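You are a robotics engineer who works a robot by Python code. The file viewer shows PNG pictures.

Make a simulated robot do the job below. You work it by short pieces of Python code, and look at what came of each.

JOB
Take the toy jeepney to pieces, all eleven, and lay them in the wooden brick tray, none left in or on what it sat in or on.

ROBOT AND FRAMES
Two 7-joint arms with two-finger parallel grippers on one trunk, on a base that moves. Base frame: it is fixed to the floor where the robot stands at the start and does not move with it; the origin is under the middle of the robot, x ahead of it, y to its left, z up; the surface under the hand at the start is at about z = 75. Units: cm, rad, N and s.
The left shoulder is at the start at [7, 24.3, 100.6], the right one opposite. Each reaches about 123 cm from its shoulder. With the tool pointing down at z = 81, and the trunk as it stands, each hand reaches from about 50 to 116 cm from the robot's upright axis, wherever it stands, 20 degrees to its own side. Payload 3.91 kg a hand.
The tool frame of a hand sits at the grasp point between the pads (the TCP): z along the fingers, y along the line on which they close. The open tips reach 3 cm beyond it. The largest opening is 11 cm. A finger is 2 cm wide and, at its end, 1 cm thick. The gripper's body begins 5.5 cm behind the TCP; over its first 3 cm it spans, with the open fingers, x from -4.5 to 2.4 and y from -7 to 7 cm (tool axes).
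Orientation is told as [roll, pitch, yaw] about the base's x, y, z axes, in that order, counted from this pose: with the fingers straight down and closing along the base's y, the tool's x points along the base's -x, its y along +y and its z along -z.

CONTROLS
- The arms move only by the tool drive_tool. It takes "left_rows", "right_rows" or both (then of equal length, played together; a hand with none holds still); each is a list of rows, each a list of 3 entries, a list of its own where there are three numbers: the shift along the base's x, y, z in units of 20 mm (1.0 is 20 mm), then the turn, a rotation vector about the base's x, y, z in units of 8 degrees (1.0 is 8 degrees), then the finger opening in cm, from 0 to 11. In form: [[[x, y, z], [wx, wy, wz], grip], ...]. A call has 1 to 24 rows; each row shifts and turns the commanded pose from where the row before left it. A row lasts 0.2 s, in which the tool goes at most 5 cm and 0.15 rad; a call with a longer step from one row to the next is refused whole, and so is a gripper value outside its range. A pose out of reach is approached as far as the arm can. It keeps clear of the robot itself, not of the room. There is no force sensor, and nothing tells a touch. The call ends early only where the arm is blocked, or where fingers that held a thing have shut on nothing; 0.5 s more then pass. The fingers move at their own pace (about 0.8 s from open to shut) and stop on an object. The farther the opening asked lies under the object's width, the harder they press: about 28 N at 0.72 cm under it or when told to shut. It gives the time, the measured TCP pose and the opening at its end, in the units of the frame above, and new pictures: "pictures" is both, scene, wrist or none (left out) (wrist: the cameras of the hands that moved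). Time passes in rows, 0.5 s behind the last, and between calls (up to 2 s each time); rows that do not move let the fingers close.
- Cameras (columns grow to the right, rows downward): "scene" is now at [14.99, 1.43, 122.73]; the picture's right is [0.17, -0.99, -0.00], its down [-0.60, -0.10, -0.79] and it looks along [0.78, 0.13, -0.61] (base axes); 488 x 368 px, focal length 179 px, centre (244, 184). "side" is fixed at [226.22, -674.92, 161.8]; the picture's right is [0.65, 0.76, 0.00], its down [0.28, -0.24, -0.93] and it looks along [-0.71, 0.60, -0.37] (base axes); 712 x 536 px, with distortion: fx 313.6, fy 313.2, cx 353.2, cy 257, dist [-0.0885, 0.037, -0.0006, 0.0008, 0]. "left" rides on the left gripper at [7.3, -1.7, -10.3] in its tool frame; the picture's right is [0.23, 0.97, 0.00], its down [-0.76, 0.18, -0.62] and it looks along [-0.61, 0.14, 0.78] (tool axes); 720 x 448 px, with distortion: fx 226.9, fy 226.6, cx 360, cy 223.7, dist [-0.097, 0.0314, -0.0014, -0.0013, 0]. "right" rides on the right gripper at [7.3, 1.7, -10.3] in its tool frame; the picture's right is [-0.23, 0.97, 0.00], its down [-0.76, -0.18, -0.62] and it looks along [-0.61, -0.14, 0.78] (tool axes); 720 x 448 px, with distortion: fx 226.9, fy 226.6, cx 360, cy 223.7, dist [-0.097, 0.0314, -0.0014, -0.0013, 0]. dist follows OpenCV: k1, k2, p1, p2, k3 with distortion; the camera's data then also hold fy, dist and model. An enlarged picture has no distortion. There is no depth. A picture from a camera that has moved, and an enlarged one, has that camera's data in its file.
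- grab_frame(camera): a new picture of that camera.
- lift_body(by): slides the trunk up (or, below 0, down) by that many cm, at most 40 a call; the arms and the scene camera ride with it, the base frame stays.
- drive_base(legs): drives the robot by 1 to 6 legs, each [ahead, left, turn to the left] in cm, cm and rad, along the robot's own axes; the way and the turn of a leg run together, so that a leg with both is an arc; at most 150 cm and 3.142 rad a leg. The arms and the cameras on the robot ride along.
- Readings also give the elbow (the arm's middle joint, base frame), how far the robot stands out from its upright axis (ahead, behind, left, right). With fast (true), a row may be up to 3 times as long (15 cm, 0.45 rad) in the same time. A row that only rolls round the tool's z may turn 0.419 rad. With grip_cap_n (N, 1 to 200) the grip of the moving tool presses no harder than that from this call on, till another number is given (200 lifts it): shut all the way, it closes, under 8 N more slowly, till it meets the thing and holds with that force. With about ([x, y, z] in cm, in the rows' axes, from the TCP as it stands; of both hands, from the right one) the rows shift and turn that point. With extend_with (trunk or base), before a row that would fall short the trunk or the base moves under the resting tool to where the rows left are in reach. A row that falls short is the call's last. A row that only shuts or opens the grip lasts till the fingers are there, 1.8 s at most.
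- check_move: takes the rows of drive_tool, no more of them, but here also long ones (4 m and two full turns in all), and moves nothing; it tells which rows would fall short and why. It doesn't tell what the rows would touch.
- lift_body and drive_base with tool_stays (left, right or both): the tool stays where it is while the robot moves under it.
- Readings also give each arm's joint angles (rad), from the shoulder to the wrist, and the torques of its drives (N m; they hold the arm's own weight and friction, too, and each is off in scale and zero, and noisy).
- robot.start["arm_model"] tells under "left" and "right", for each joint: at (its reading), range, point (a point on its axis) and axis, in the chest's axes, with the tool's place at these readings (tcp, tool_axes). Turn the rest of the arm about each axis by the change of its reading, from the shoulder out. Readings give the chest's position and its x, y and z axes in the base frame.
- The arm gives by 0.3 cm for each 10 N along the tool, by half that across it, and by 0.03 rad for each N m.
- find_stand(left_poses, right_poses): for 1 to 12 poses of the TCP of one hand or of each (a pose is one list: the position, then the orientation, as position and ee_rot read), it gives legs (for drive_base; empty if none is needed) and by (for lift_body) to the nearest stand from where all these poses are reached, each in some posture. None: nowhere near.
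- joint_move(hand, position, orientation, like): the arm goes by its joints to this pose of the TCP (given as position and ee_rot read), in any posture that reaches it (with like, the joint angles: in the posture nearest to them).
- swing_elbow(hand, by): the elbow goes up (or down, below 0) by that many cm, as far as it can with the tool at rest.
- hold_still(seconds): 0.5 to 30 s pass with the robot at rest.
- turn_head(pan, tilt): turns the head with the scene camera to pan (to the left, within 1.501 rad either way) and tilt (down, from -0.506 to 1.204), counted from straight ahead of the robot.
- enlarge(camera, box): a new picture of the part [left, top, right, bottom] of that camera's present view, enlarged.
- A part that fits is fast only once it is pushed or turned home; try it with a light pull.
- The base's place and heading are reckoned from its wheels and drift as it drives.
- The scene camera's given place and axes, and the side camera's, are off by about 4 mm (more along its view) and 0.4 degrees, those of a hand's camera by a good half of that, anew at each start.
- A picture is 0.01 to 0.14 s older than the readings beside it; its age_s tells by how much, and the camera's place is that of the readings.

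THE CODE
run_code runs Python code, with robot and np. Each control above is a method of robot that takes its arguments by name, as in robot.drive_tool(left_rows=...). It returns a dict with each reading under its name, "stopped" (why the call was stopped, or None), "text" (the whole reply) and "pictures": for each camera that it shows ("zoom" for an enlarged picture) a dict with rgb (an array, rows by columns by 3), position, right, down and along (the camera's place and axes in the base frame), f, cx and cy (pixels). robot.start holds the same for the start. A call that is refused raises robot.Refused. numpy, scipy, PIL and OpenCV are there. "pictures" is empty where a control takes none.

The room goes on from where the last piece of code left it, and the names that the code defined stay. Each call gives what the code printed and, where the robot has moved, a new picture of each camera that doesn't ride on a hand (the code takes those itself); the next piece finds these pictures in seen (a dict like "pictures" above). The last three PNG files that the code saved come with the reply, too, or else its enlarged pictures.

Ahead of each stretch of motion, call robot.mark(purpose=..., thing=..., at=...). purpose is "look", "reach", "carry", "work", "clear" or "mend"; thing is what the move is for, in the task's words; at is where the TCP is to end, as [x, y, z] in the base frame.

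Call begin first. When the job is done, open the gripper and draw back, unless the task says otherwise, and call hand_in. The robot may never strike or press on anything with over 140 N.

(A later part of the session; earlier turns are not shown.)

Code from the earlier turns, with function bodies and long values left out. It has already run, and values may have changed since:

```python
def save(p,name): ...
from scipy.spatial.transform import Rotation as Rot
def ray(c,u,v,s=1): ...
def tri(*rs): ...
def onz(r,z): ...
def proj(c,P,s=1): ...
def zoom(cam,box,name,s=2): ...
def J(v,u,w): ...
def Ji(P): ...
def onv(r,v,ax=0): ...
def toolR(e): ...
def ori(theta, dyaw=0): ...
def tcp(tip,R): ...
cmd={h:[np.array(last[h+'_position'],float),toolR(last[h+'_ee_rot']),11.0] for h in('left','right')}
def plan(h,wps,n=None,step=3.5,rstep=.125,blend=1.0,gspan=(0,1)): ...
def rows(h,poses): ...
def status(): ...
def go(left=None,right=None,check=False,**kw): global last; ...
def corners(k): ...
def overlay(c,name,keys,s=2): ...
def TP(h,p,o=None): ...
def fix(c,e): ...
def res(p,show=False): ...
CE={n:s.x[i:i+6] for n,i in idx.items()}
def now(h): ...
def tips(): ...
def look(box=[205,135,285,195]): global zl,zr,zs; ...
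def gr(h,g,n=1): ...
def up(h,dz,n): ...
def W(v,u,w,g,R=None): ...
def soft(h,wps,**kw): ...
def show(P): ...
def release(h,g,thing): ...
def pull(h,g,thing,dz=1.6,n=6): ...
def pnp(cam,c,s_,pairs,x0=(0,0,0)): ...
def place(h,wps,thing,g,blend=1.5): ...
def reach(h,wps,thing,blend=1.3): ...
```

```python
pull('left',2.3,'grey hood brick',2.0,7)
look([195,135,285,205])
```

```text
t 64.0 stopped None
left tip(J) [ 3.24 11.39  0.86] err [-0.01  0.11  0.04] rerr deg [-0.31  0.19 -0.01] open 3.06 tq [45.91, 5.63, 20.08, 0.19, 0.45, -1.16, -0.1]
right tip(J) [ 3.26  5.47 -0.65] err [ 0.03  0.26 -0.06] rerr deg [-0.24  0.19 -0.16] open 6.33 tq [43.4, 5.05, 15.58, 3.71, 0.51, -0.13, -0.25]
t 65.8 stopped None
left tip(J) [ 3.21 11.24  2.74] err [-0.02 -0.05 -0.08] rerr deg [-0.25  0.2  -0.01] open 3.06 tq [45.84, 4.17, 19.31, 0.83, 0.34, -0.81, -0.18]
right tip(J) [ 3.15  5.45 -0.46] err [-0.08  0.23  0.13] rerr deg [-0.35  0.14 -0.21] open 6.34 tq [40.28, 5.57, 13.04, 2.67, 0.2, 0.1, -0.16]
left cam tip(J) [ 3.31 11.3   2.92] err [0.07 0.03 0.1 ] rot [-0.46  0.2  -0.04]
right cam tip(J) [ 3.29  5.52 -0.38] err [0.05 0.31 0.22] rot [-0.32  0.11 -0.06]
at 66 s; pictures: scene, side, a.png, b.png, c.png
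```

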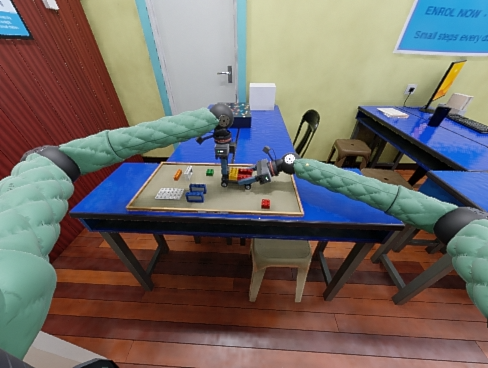

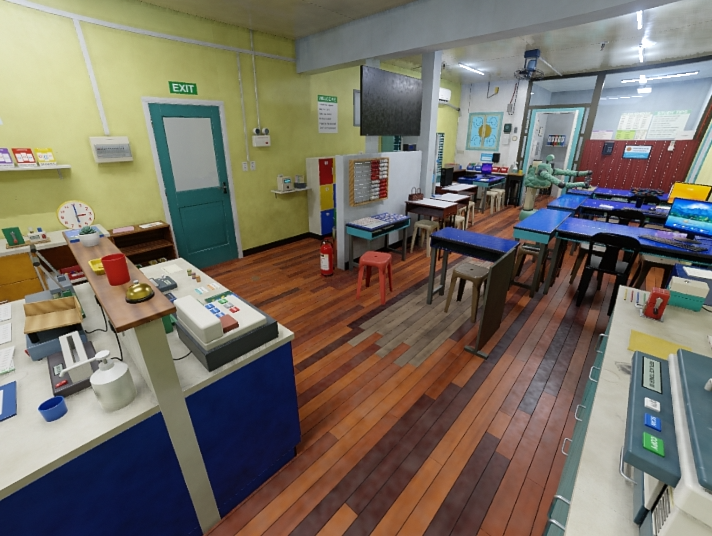

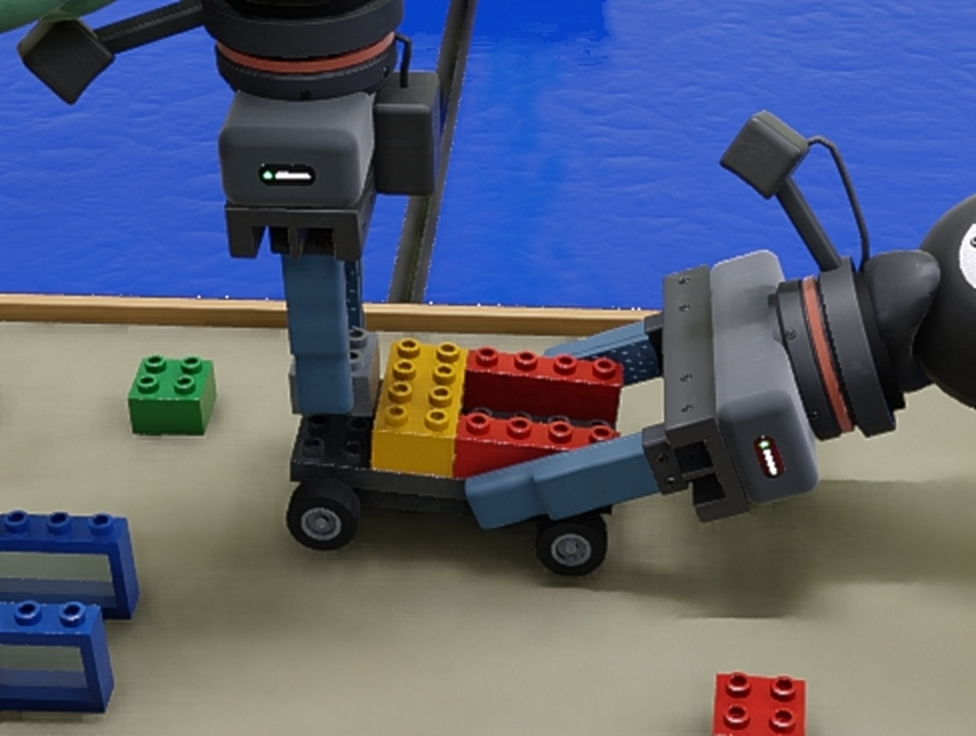

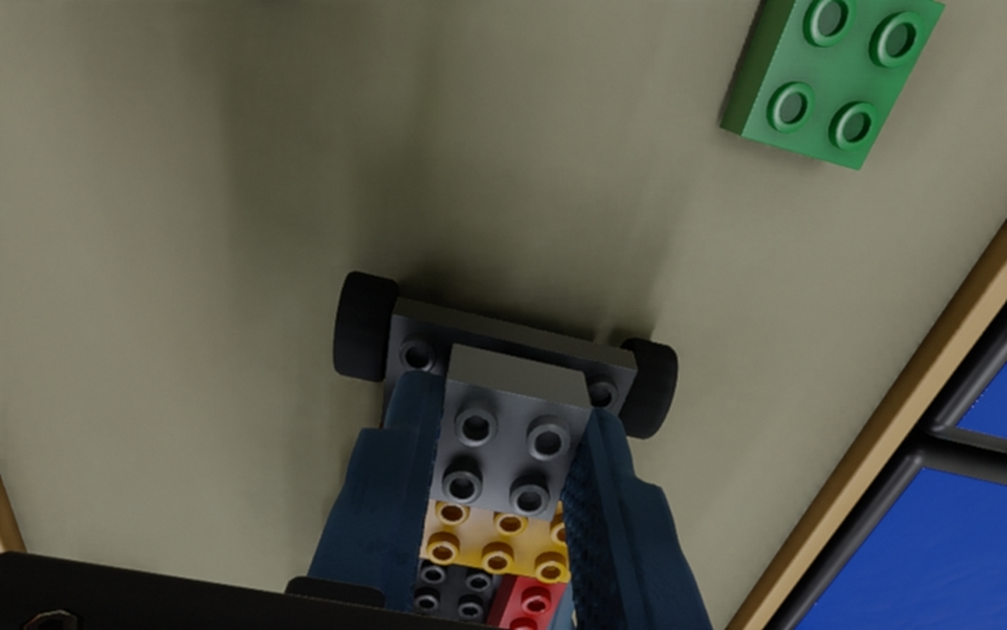

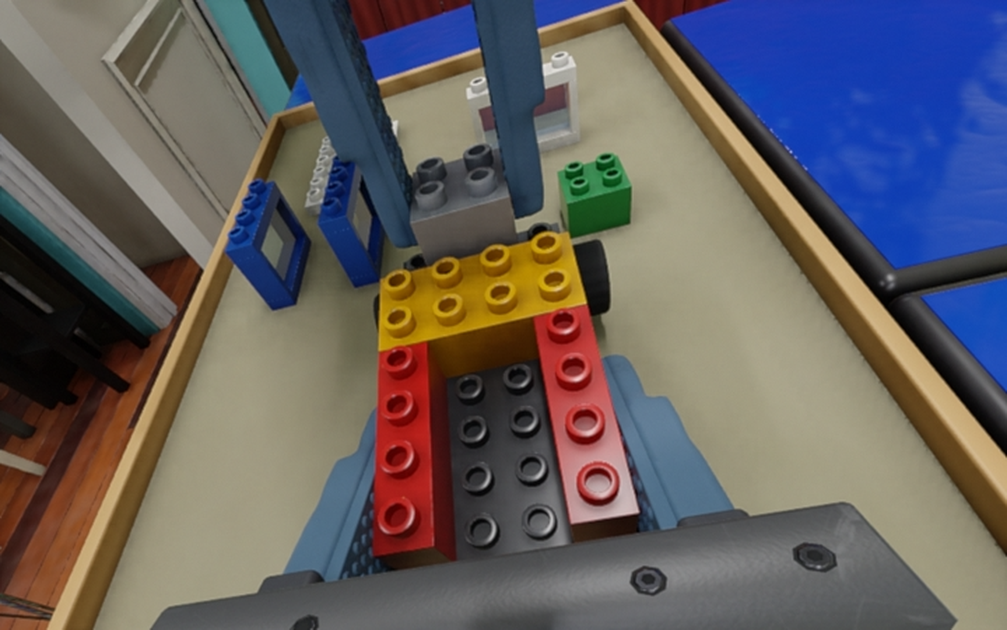

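```python
x=pnp('right',zr,1.4,[((374,556),(0,0,1.92)),((639,514),(6.4,0,1.92)),((378,351),(0,6.4,1.92)),((586,305),(6.4,6.4,1.92)),((380,278),(0,9.6,1.92)),((567,233),(6.4,9.6,1.92)),((434,546),(1.6,0,1.92)),((568,525),(4.8,0,1.92))])
c=fix(zs,CE['scene']);print(onv(ray(c,571,549,2),-1.4),onv(ray(c,321,523,2),-1.4))
```

```text
shift [0.1  0.01 0.17] rot deg [ 6.02  0.63 -0.41] res 0.029805921349154385
[-1.4   1.66 -1.8 ] [-1.4  11.45 -0.89]
at 66 s; pictures: none, as the robot has not moved
```

```python
vax=J(1,0,0)-J(0,0,0);Q=Rot.from_rotvec(-np.radians(5.6)*vax);piv=J(3.2,1.66,-1.8)
P=soft('left',[W(3,16,3,2.3),W(2.4,21,1.5,2.3),W(2.4,21,-2.4,2.3)],blend=1.2)
Pr=plan('right',[(piv+Q.apply(cmd['right'][0]-piv),Q*cmd['right'][1],5.5)],n=len(P))
robot.mark(purpose='carry',thing='grey hood brick',at=P[-1][0].tolist())
go(P,Pr);tips();release('left',4.6,'grey hood brick');tips()
reach('left',[W(2.4,21,2.6,4.6),W(3.3,11,4.6,8),W(3.3,8.1,4,8),W(3.3,8.1,.5,8)],'yellow brick',1.1)
look([175,135,275,210])
```

```text
t 67.5 stopped None
left tip(J) [ 2.41 21.11 -2.43] err [ 0.01  0.12 -0.03] rerr deg [-0.02  0.17 -0.01] open 3.06 tq [38.46, 5.72, 18.11, 1.4, 0.17, -0.55, -0.19]
right tip(J) [ 3.31  5.62 -0.76] err [0.07 0.3  0.17] rerr deg [ 0.04  0.18 -0.22] open 6.34 tq [40.31, 4.67, 15.5, 4.3, 0.69, 0.03, -0.4]
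left cam tip(J) [ 2.41 21.04 -2.36] err [0.02 0.04 0.04] rot [-0.02  0.18 -0.09]
right cam tip(J) [ 3.35  5.38 -0.89] err [0.14 0.08 0.04] rot [ 0.01  0.13 -0.11]
t 68.7 stopped None
left tip(J) [ 2.44 20.9  -2.58] err [ 0.06 -0.09 -0.18] rerr deg [-0.02  0.17 -0.01] open 4.52 tq [40.57, 5.38, 19.86, 0.34, 0.42, -0.86, -0.12]
right tip(J) [ 3.34  5.57 -0.77] err [0.1  0.26 0.17] rerr deg [-0.08  0.17 -0.28] open 6.34 tq [40.6, 3.84, 15.72, 2.81, 0.62, -0.37, -0.18]
left cam tip(J) [ 2.42 20.88 -2.45] err [ 0.04 -0.12 -0.05] rot [-0.04  0.09  0.02]
right cam tip(J) [ 3.37  5.35 -0.89] err [0.17 0.04 0.05] rot [-0.03  0.13 -0.14]
t 71.0 stopped None
left tip(J) [3.31 8.   0.42] err [ 0.03 -0.09 -0.08] rerr deg [-0.14  0.21  0.05] open 7.95 tq [46.95, 4.13, 20.77, 1.26, 0.27, -0.83, -0.09]
right tip(J) [ 3.24  5.63 -0.85] err [-0.01  0.31  0.09] rerr deg [-0.08  0.17 -0.28] open 6.33 tq [42.41, 4.03, 13.65, 2.66, 0.18, 0.43, -0.17]
left cam tip(J) [3.25 8.   0.51] err [-0.02 -0.09  0.01] rot [-0.31  0.24 -0.06]
right cam tip(J) [ 3.38  5.52 -0.86] err [0.14 0.22 0.07] rot [-0.07  0.16 -0.21]
at 72 s; pictures: scene, side, a.png, b.png, c.png
```

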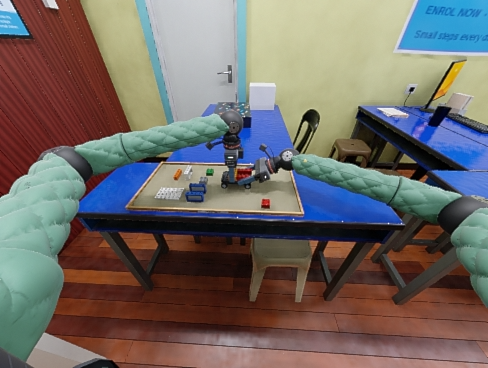

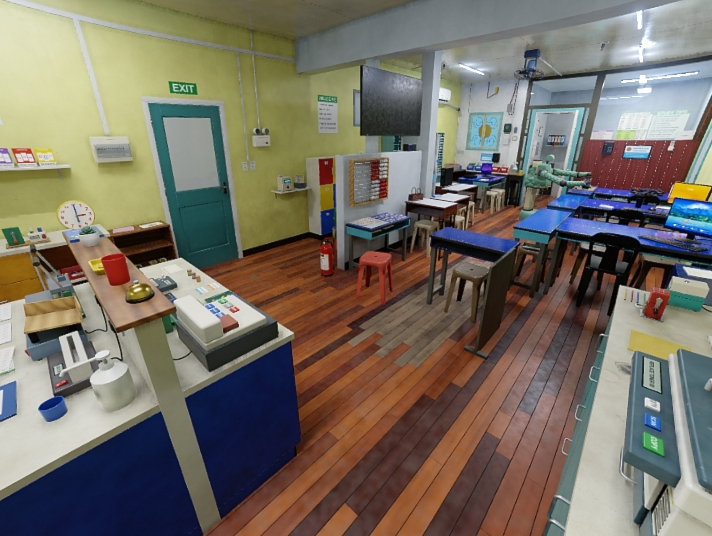

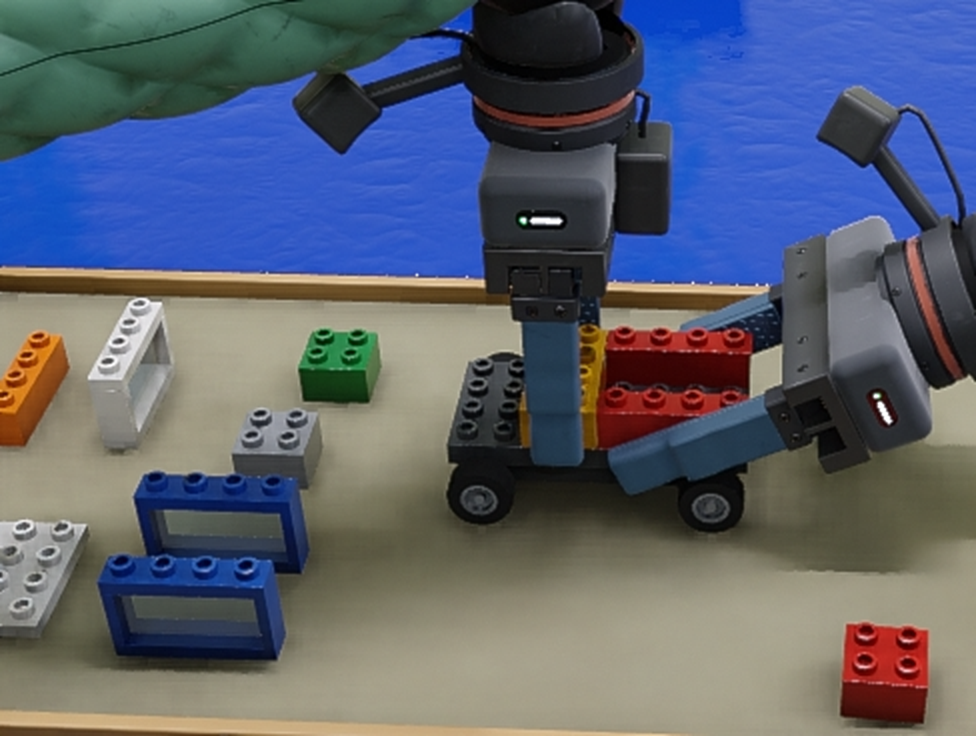

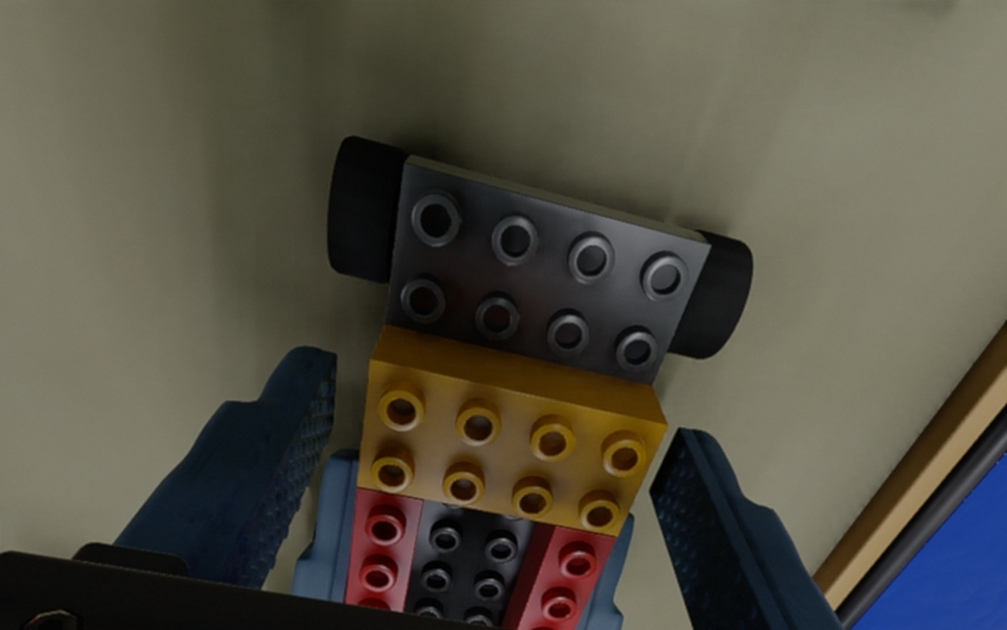

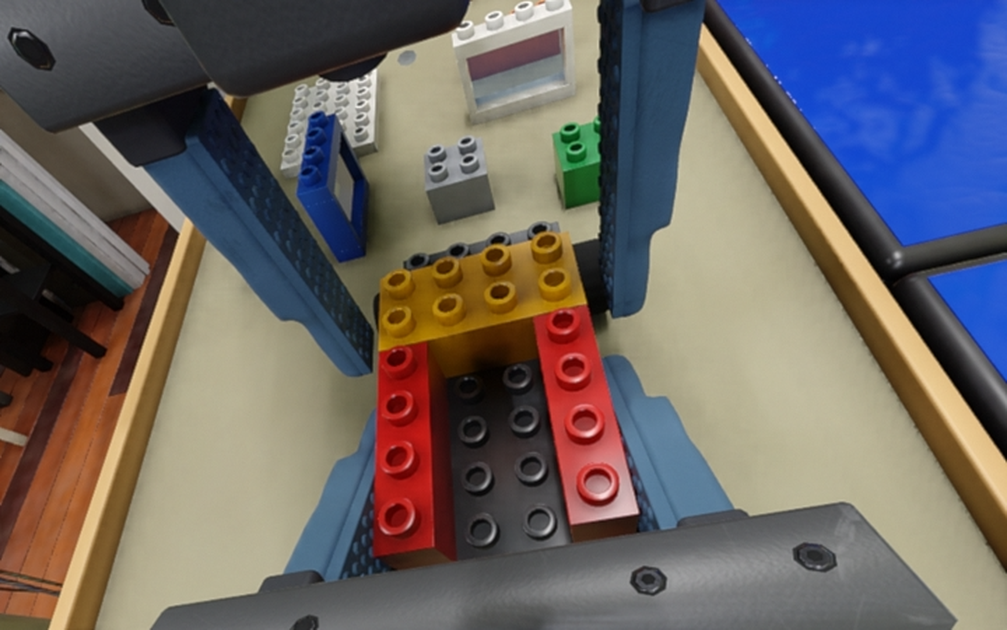

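```python
x=pnp('left',zl,1.4,[((369,360),(0,9.6,1.92)),((668,425),(6.4,9.6,1.92)),((357,487),(0,6.4,1.92)),((618,537),(6.4,6.4,1.92)),((404,163),(0,12.8,0)),((712,245),(6.4,12.8,0)),((386,324),(0,9.6,0)),((651,385),(6.4,9.6,0))])
c=fix(zr,CE['right']);print(onv(ray(c,406,57,1.4),-3.2,2),onv(ray(c,406,57,1.4),3.25,0))
_=zoom('right',[270,0,380,70],'a.png',1.4);_=zoom('scene',[140,160,215,210],'b.png',2)
```

```text
shift [0.04 0.11 0.12] rot deg [ 0.16 -0.25 -0.28] res 0.02992158926096966
[-0.5  39.38 -3.2 ] [ 3.25 10.81  6.76]
at 72 s; pictures: a.png, b.png
```

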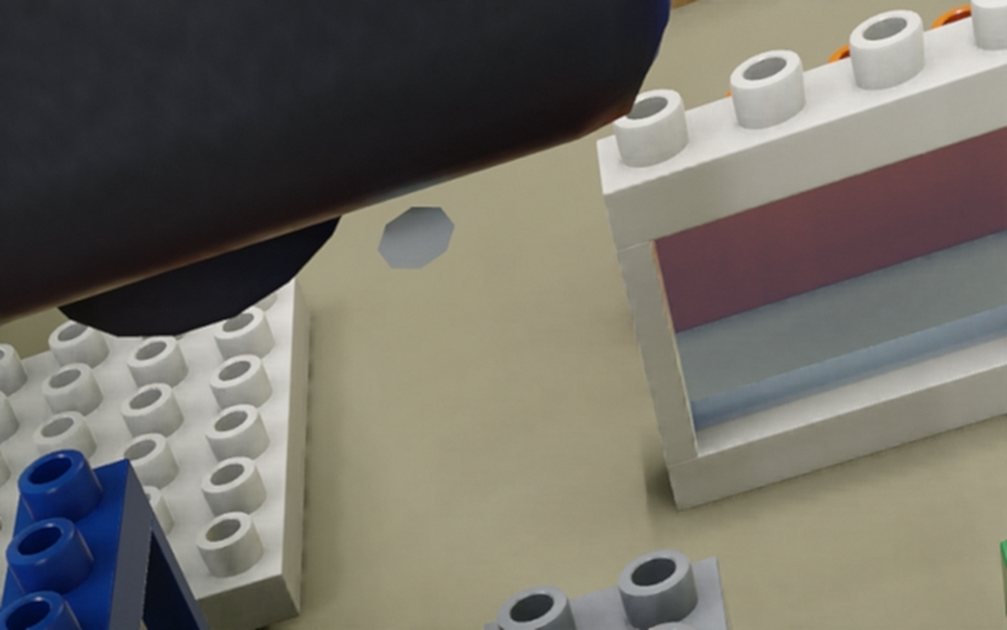

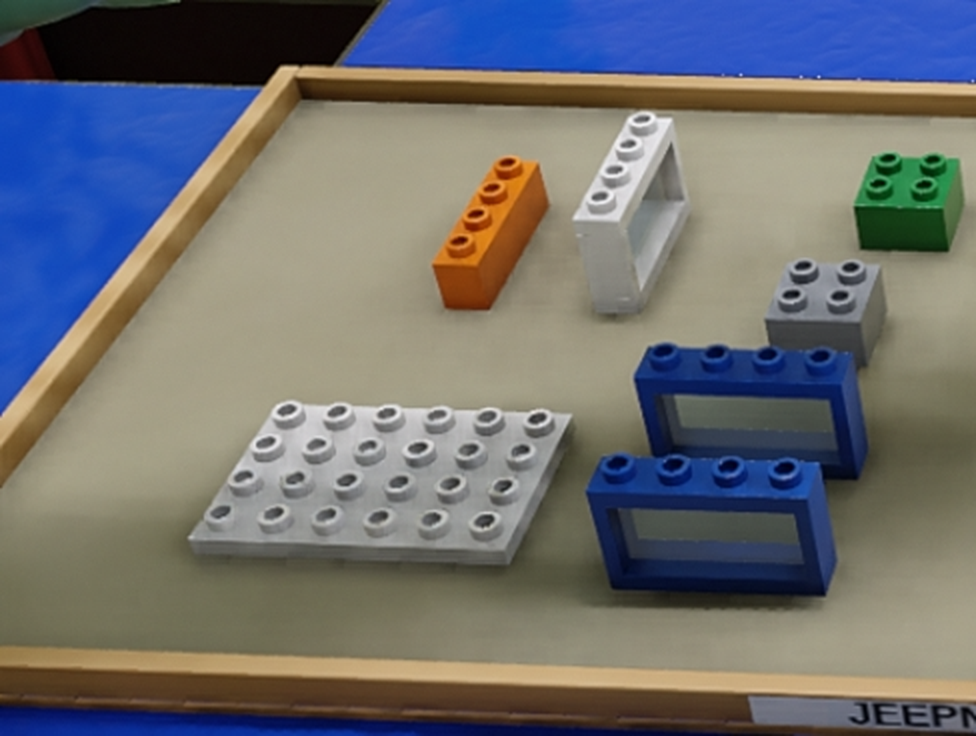

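```python
go(left=gr('left',5.5))
robot.mark(purpose='work',thing='yellow brick',at=(cmd['left'][0]+[0,0,2]).tolist())
Pr=up('right',-.2,2);Pr+=[Pr[-1]]*5
go(up('left',2.0,7),Pr)
look([195,135,285,205])
```

```text
t 73.0 stopped None
left tip(J) [3.3  8.1  0.54] err [0.02 0.01 0.04] rerr deg [-0.1   0.39  0.1 ] open 6.28 tq [47.3, 2.92, 20.96, 1.56, 0.45, -0.62, -0.23]
right tip(J) [ 3.22  5.62 -0.85] err [-0.02  0.3   0.09] rerr deg [-0.08  0.19 -0.23] open 6.33 tq [42.05, 4.69, 14.9, 3.55, 0.49, 0.13, -0.31]
t 74.7 stopped None
left tip(J) [3.34 8.09 2.42] err [ 0.06  0.01 -0.08] rerr deg [-0.22  0.38  0.1 ] open 6.28 tq [47.21, 3.26, 20.06, 0.63, 0.41, -0.88, -0.15]
right tip(J) [ 3.3   5.57 -0.66] err [0.07 0.26 0.49] rerr deg [-0.29  0.04 -0.09] open 6.34 tq [35.69, 5.34, 8.66, -0.35, -0.5, 1.12, -0.26]
left cam tip(J) [3.39 8.23 2.48] err [ 0.09  0.16 -0.02] rot [-0.38  0.3  -0.04]
right cam tip(J) [ 3.26  5.59 -0.65] err [0.02 0.28 0.5 ] rot [-0.22 -0.06 -0.18]
at 75 s; pictures: scene, side, a.png, b.png, c.png
```

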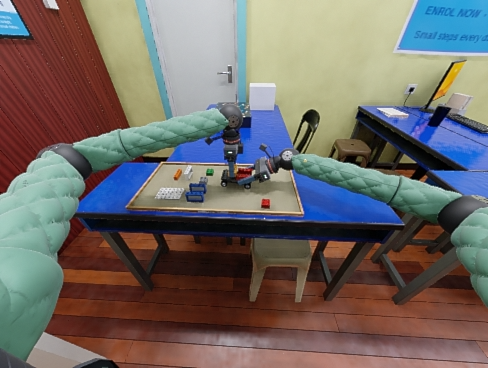

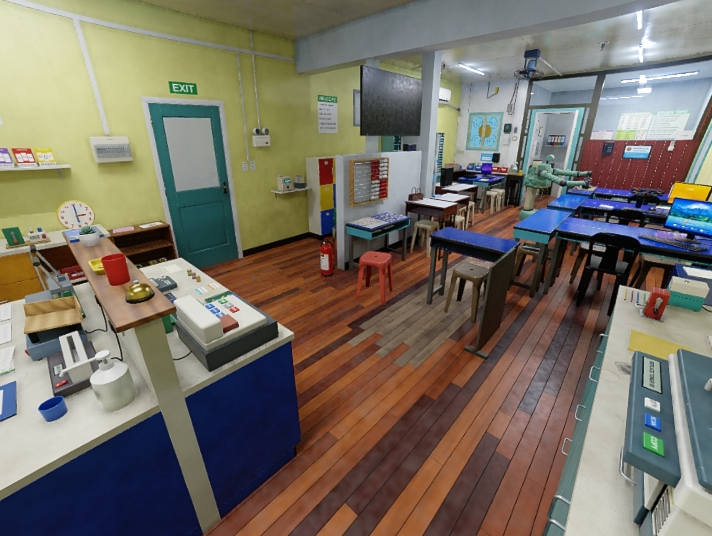

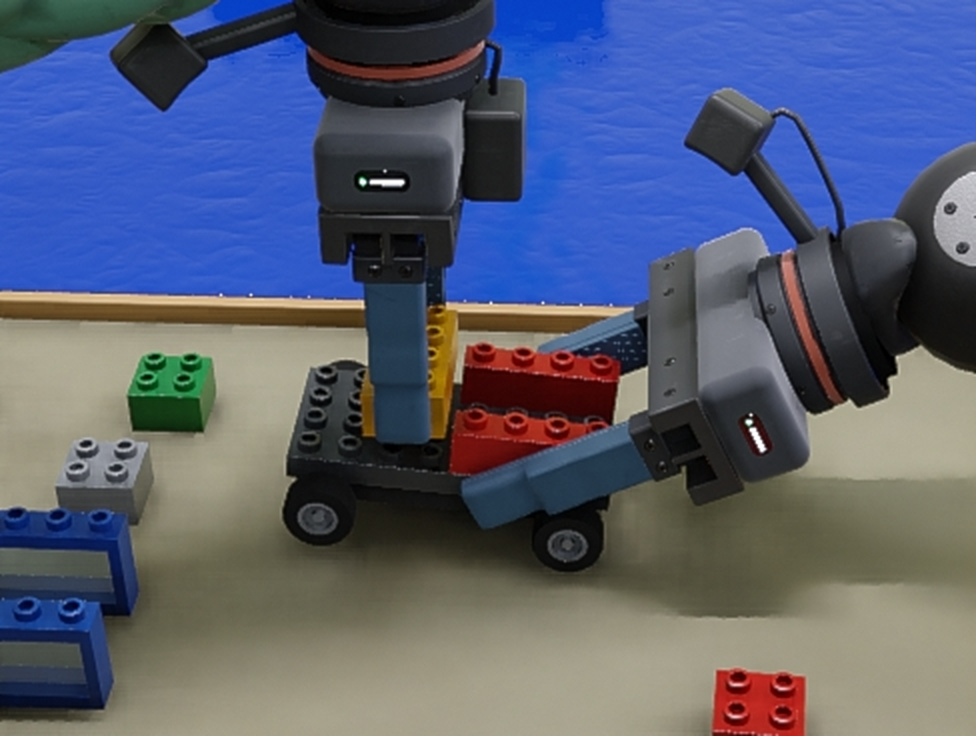

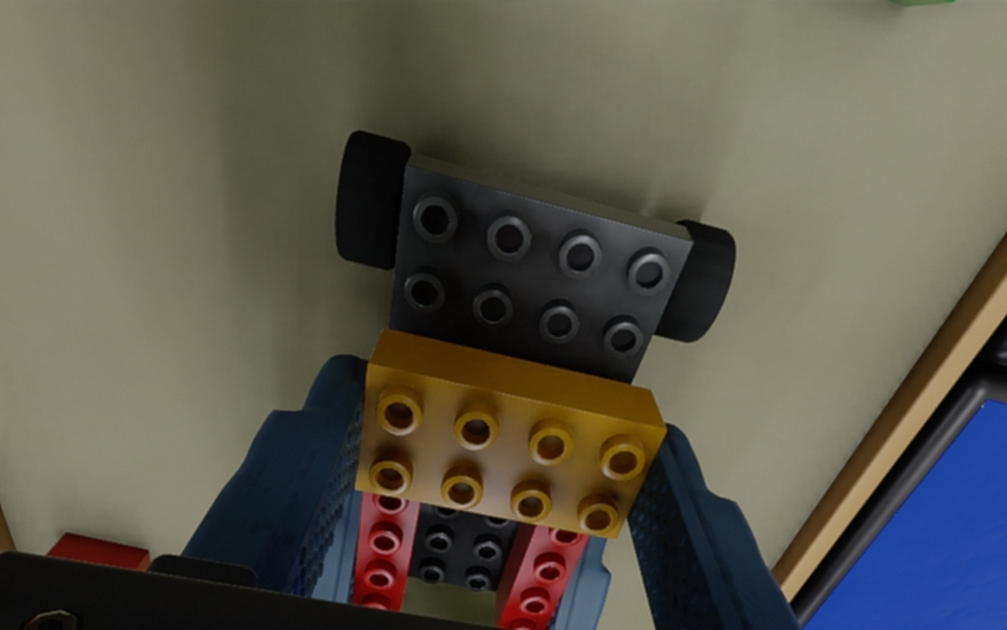

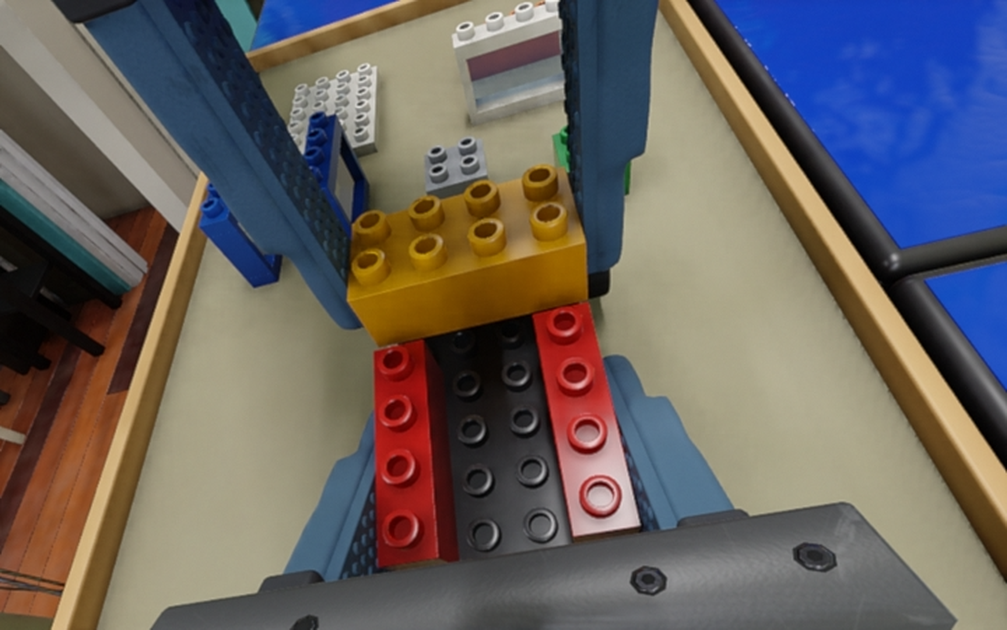

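```python
c=fix(zs,CE['scene']);a,b=onv(ray(c,567,545,2),-1.4),onv(ray(c,317,518,2),-1.4);tilt=np.arctan2(b[2]-a[2],b[1]-a[1]);print(a,b,np.degrees(tilt))
Q=Rot.from_rotvec(-tilt*vax);piv=J(3.2,a[1],a[2])
P=soft('left',[W(2.2,9.3,3.8,5.5),W(-7.6,11,2.4,5.5),W(-7.6,11,-2.7,5.5)],blend=1.2)
Pr=plan('right',[(piv+Q.apply(cmd['right'][0]+[0,0,.4]-piv),Q*cmd['right'][1],5.5)],n=len(P))
robot.mark(purpose='carry',thing='yellow brick',at=P[-1][0].tolist())
go(P,Pr);tips();release('left',7.9,'yellow brick')
look([175,140,275,215])
```

```text
[-1.4   1.8  -1.78] [-1.4  11.58 -0.82] 5.588485416521528
t 76.8 stopped None
left tip(J) [-7.55 10.95 -2.7 ] err [ 0.08 -0.04 -0.  ] rerr deg [-0.1   0.39  0.1 ] open 6.28 tq [41.47, 5.41, 19.08, 0.86, 0.47, -0.84, -0.18]
right tip(J) [ 3.28  5.79 -1.  ] err [0.04 0.39 0.09] rerr deg [-0.15  0.07 -0.04] open 6.34 tq [42.38, 3.97, 15.91, 2.36, 0.67, -0.47, -0.34]
left cam tip(J) [-7.63 11.09 -2.58] err [-0.03  0.1   0.12] rot [-0.28  0.32 -0.04]
right cam tip(J) [ 3.29  5.55 -1.18] err [ 0.06  0.15 -0.09] rot [-0.1  -0.02 -0.26]
t 77.7 stopped None
left tip(J) [-7.54 10.91 -2.73] err [ 0.06 -0.08 -0.03] rerr deg [-0.16 -0.13 -0.01] open 7.89 tq [39.86, 5.15, 18.3, 0.71, 0.43, -0.68, -0.21]
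right tip(J) [ 3.28  5.78 -1.  ] err [0.04 0.38 0.09] rerr deg [-0.15  0.07 -0.04] open 6.34 tq [43.29, 4.29, 16.04, 1.47, 0.52, -0.35, -0.16]
left cam tip(J) [-7.73 10.91 -2.76] err [-0.13 -0.09 -0.06] rot [-0.3  -0.16 -0.07]
right cam tip(J) [ 3.29  5.55 -1.18] err [ 0.06  0.15 -0.09] rot [-0.12 -0.03 -0.25]
at 78 s; pictures: scene, side, a.png, b.png, c.png
```

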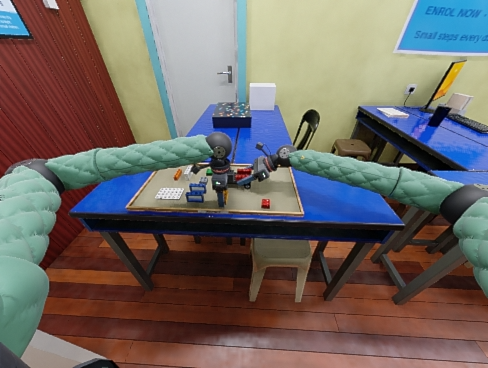

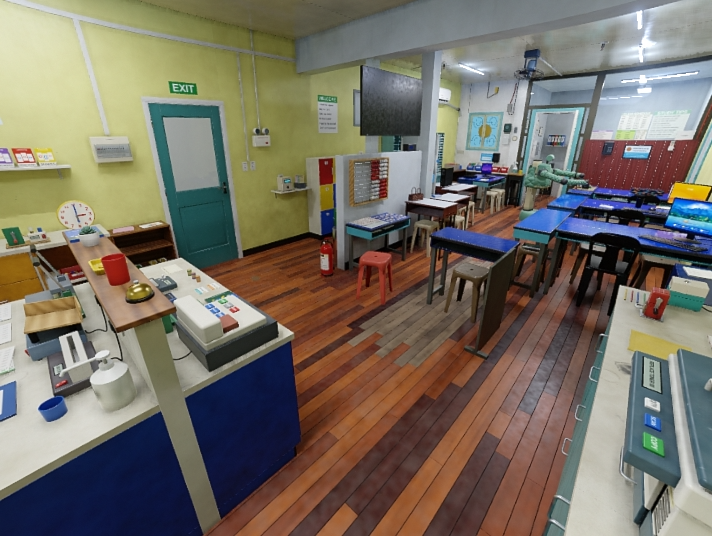

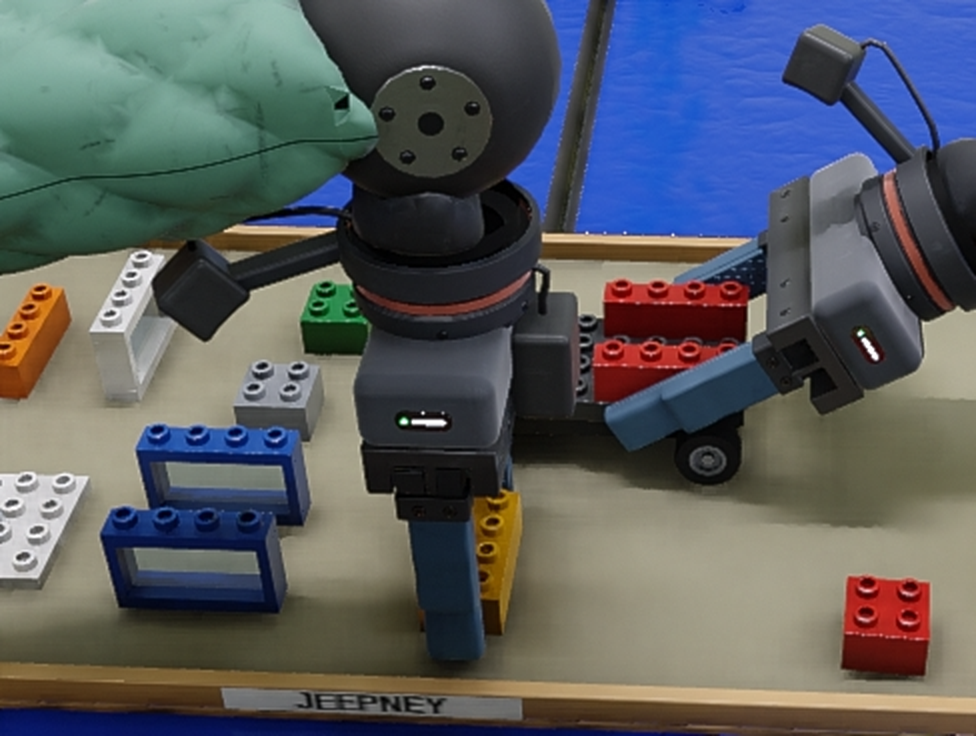

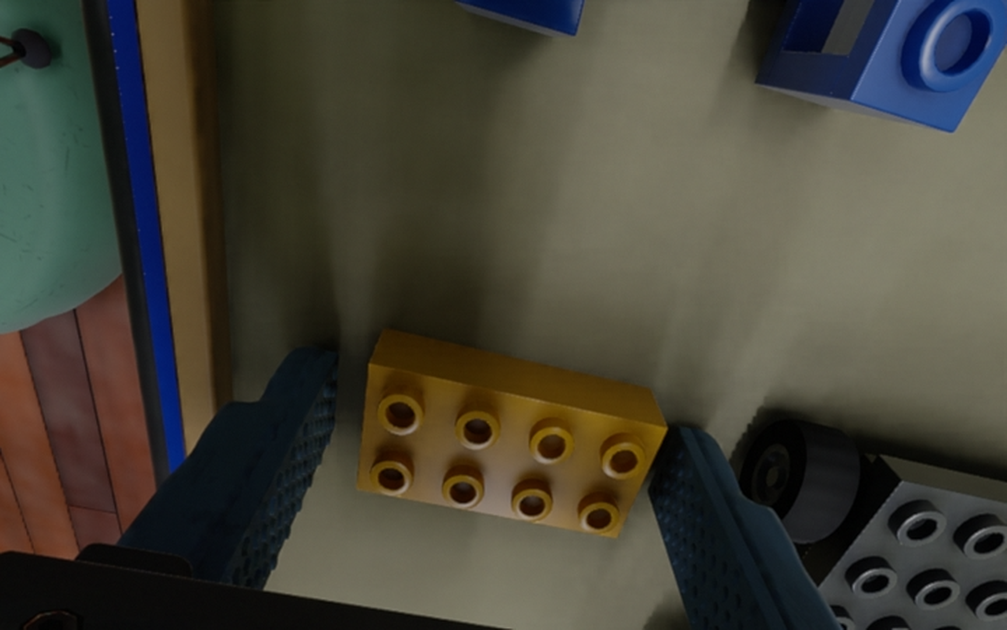

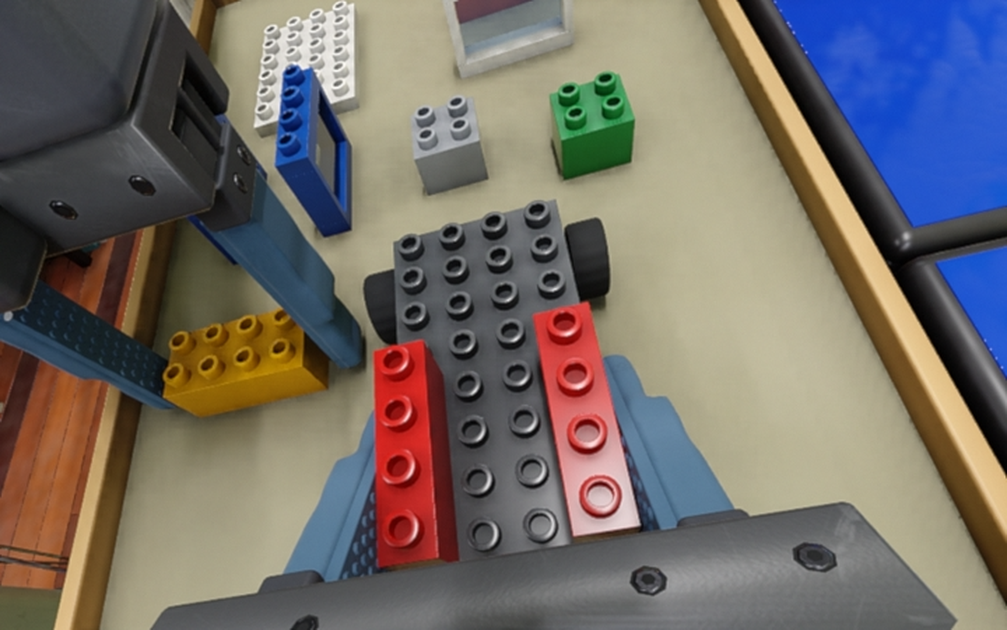

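```python
x=pnp('right',zr,1.4,[((374,351),(0,6.4,1.92)),((586,302),(6.4,6.4,1.92)),((641,527),(6.4,0,1.92)),((571,537),(4.8,0,1.92)),((424,339),(1.6,6.4,1.92)),((532,314),(4.8,6.4,1.92)),((393,242),(0,12.8,0)),((555,200),(6.4,12.8,0)),((439,558),(1.6,0,1.92))])
c=fix(zs,CE['scene']);print(onv(ray(c,708,461,2),-1.4),onv(ray(c,594,401,2),0),onv(ray(c,606,407,2),0))
RL=ori(120)
P=plan('left',[W(-7.6,11,2.6,7.9),W(3.28,10.2,3.2,7.9,RL),W(3.28,7.45,-1.5,7.9,RL)],blend=1.1);show(P)
go(left=P,check=True)
```

```text
shift [ 0.11  0.3  -0.22] rot deg [ 0.16 -0.04 -0.61] res 0.03699836045628596
[-1.4   1.82 -1.83] [-0.    6.72  0.1 ] [ 0.    6.22 -0.19]
[[-7.6  -7.59 -6.75 -4.46 -2.11  0.25  2.51  3.27  3.28  3.28]
 [11.   11.   10.94 10.75 10.57 10.4  10.17  9.05  7.98  7.45]
 [-1.64  0.46  2.52  2.69  2.8   2.95  3.03  1.23 -0.59 -1.5 ]]
every row is in reach
at 78 s; pictures: scene, side
```

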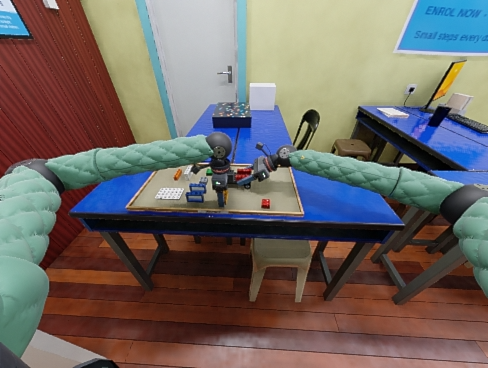

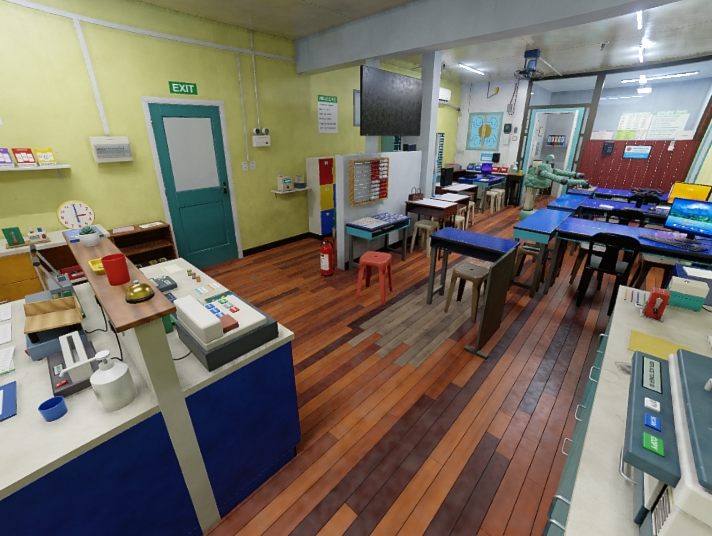

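```python
robot.mark(purpose='reach',thing='chassis, to steady it',at=P[-1][0].tolist())
go(left=P);tips()
go(left=gr('left',5.5))
look([185,135,285,210])
```

```text
t 80.1 stopped None
left tip(J) [ 3.23  7.43 -1.48] err [-0.03 -0.02  0.02] rerr deg [-0.13  0.38 -0.01] open 7.89 tq [42.0, 8.52, 20.69, 3.1, 0.59, -0.33, -0.15]
right tip(J) [ 3.29  5.81 -1.  ] err [0.04 0.41 0.09] rerr deg [-0.15  0.07 -0.04] open 6.34 tq [43.73, 3.52, 15.43, 2.05, 0.45, 0.07, -0.29]
left cam tip(J) [ 3.08  7.52 -1.37] err [-0.19  0.06  0.12] rot [-0.24  0.14 -0.12]
right cam tip(J) [ 3.29  5.55 -1.18] err [ 0.06  0.15 -0.09] rot [-0.1  -0.03 -0.25]
t 81.6 stopped None
left tip(J) [ 3.32  7.32 -1.56] err [ 0.07 -0.11 -0.06] rerr deg [-0.13  0.38 -0.13] open 6.27 tq [41.62, 10.76, 20.23, 2.63, 0.82, -0.23, -0.3]
right tip(J) [ 3.21  5.7  -1.2 ] err [-0.02  0.29 -0.11] rerr deg [-0.09  0.08 -0.04] open 6.34 tq [43.31, 4.22, 15.94, 0.84, 0.35, -0.03, -0.34]
left cam tip(J) [ 3.21  7.34 -1.59] err [-0.05 -0.11 -0.1 ] rot [-0.25  0.1  -0.18]
right cam tip(J) [ 3.24  5.66 -1.15] err [ 0.    0.26 -0.06] rot [-0.11 -0.01 -0.11]
at 82 s; pictures: scene, side, a.png, b.png, c.png
```

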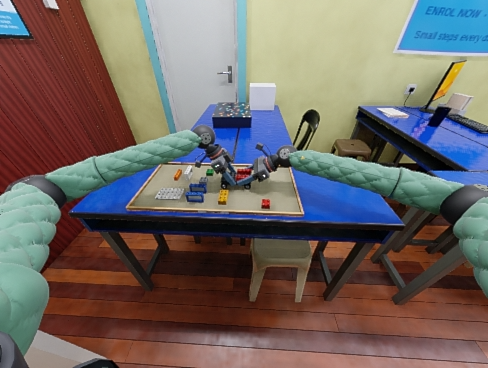

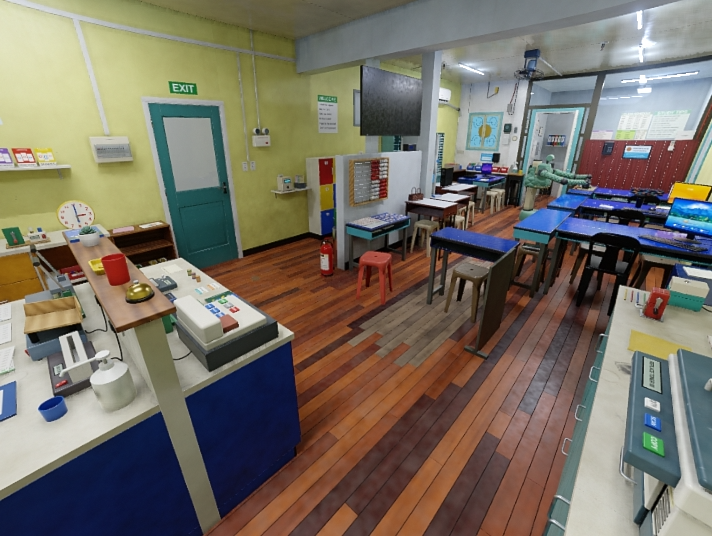

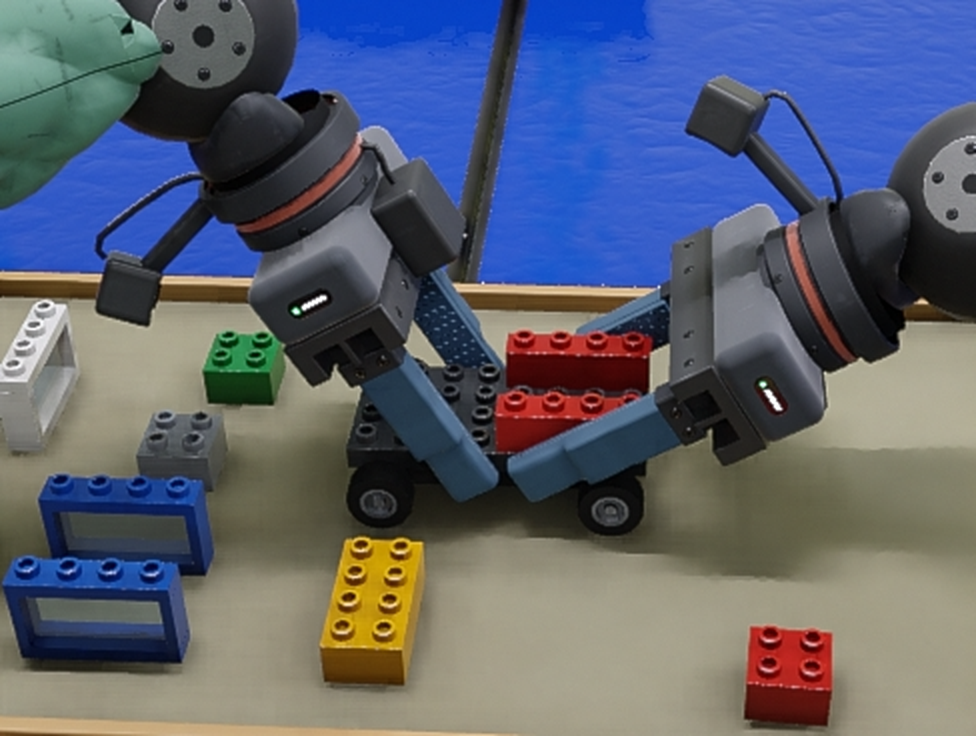

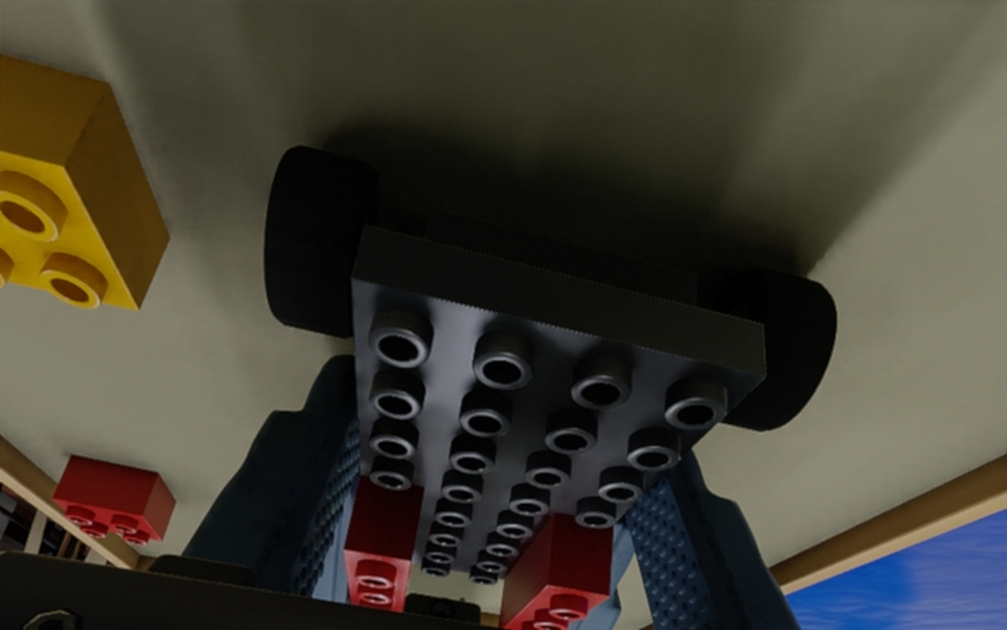

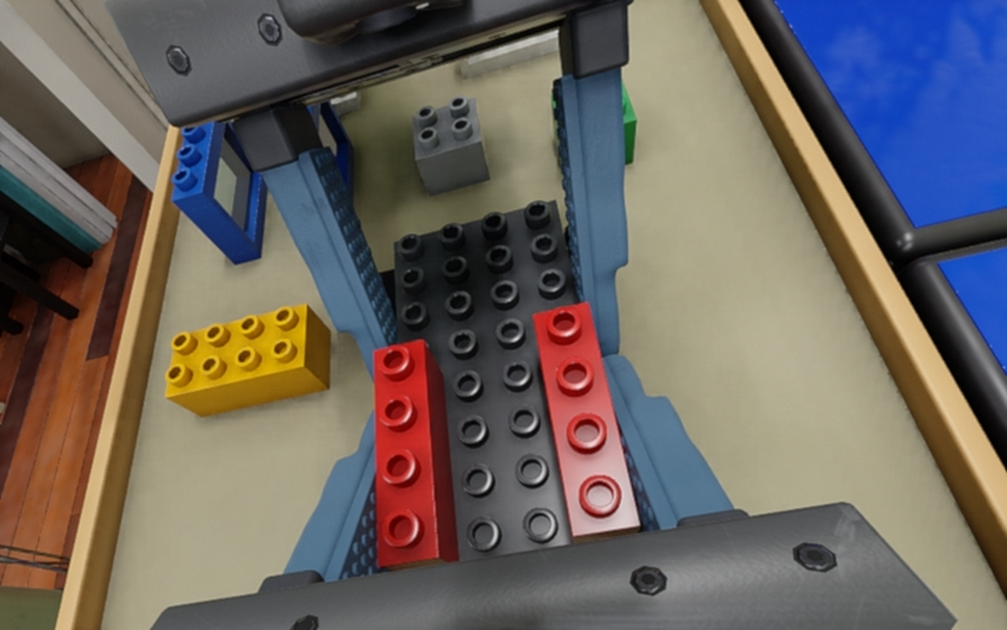

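```python
R35=ori(35)
release('right',7.6,'chassis')
P=plan('right',[W(3.2,5,4.3,7.6,R35),W(2.2,5.1,4.6,3.1,R35),W(.82,5.3,4.5,3.1,R35),W(.82,5.65,1.58,3.1,R35)],n=11,blend=.5);show(P);print([round(p[2],1) for p in P])
robot.mark(purpose='reach',thing='near red side brick',at=P[-1][0].tolist())
go(right=P)
look([195,135,285,205])
```

```text
t 83.2 stopped None
left tip(J) [ 3.25  7.5  -1.59] err [-0.02  0.06 -0.09] rerr deg [-0.13  0.38 -0.01] open 6.27 tq [43.27, 8.54, 20.56, 2.48, 0.69, -0.3, 0.02]
right tip(J) [ 3.18  5.62 -1.03] err [-0.04  0.21  0.06] rerr deg [-0.1   0.14  0.  ] open 7.63 tq [45.73, 4.33, 18.13, 1.68, 0.73, -0.8, -0.24]
[[ 3.2   3.2   3.2   3.2   3.18  2.66  1.53  0.86  0.82  0.82  0.82]
 [ 5.38  5.32  5.23  5.14  5.05  5.06  5.2   5.36  5.51  5.6   5.65]
 [-0.69  0.1   1.27  2.45  3.62  4.41  4.53  3.96  2.79  1.98  1.58]]
[7.6, 7.6, 7.6, 7.6, 7.6, 5.4, 3.1, 3.1, 3.1, 3.1, 3.1]
t 85.6 stopped None
left tip(J) [ 3.25  7.49 -1.6 ] err [-0.02  0.05 -0.1 ] rerr deg [-0.13  0.38 -0.01] open 6.27 tq [42.81, 8.5, 20.83, 2.4, 0.72, -0.21, -0.18]
right tip(J) [0.96 6.01 1.48] err [ 0.09  0.37 -0.09] rerr deg [-0.19  0.18 -0.25] open 3.14 tq [46.22, 3.67, 18.14, 0.11, 0.7, -0.95, -0.2]
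left cam tip(J) [ 3.22  7.36 -1.58] err [-0.04 -0.08 -0.09] rot [-0.25  0.15 -0.12]
right cam tip(J) [0.98 5.73 1.48] err [ 0.15  0.11 -0.09] rot [-0.26  0.22 -0.21]
at 86 s; pictures: scene, side, a.png, b.png, c.png
```

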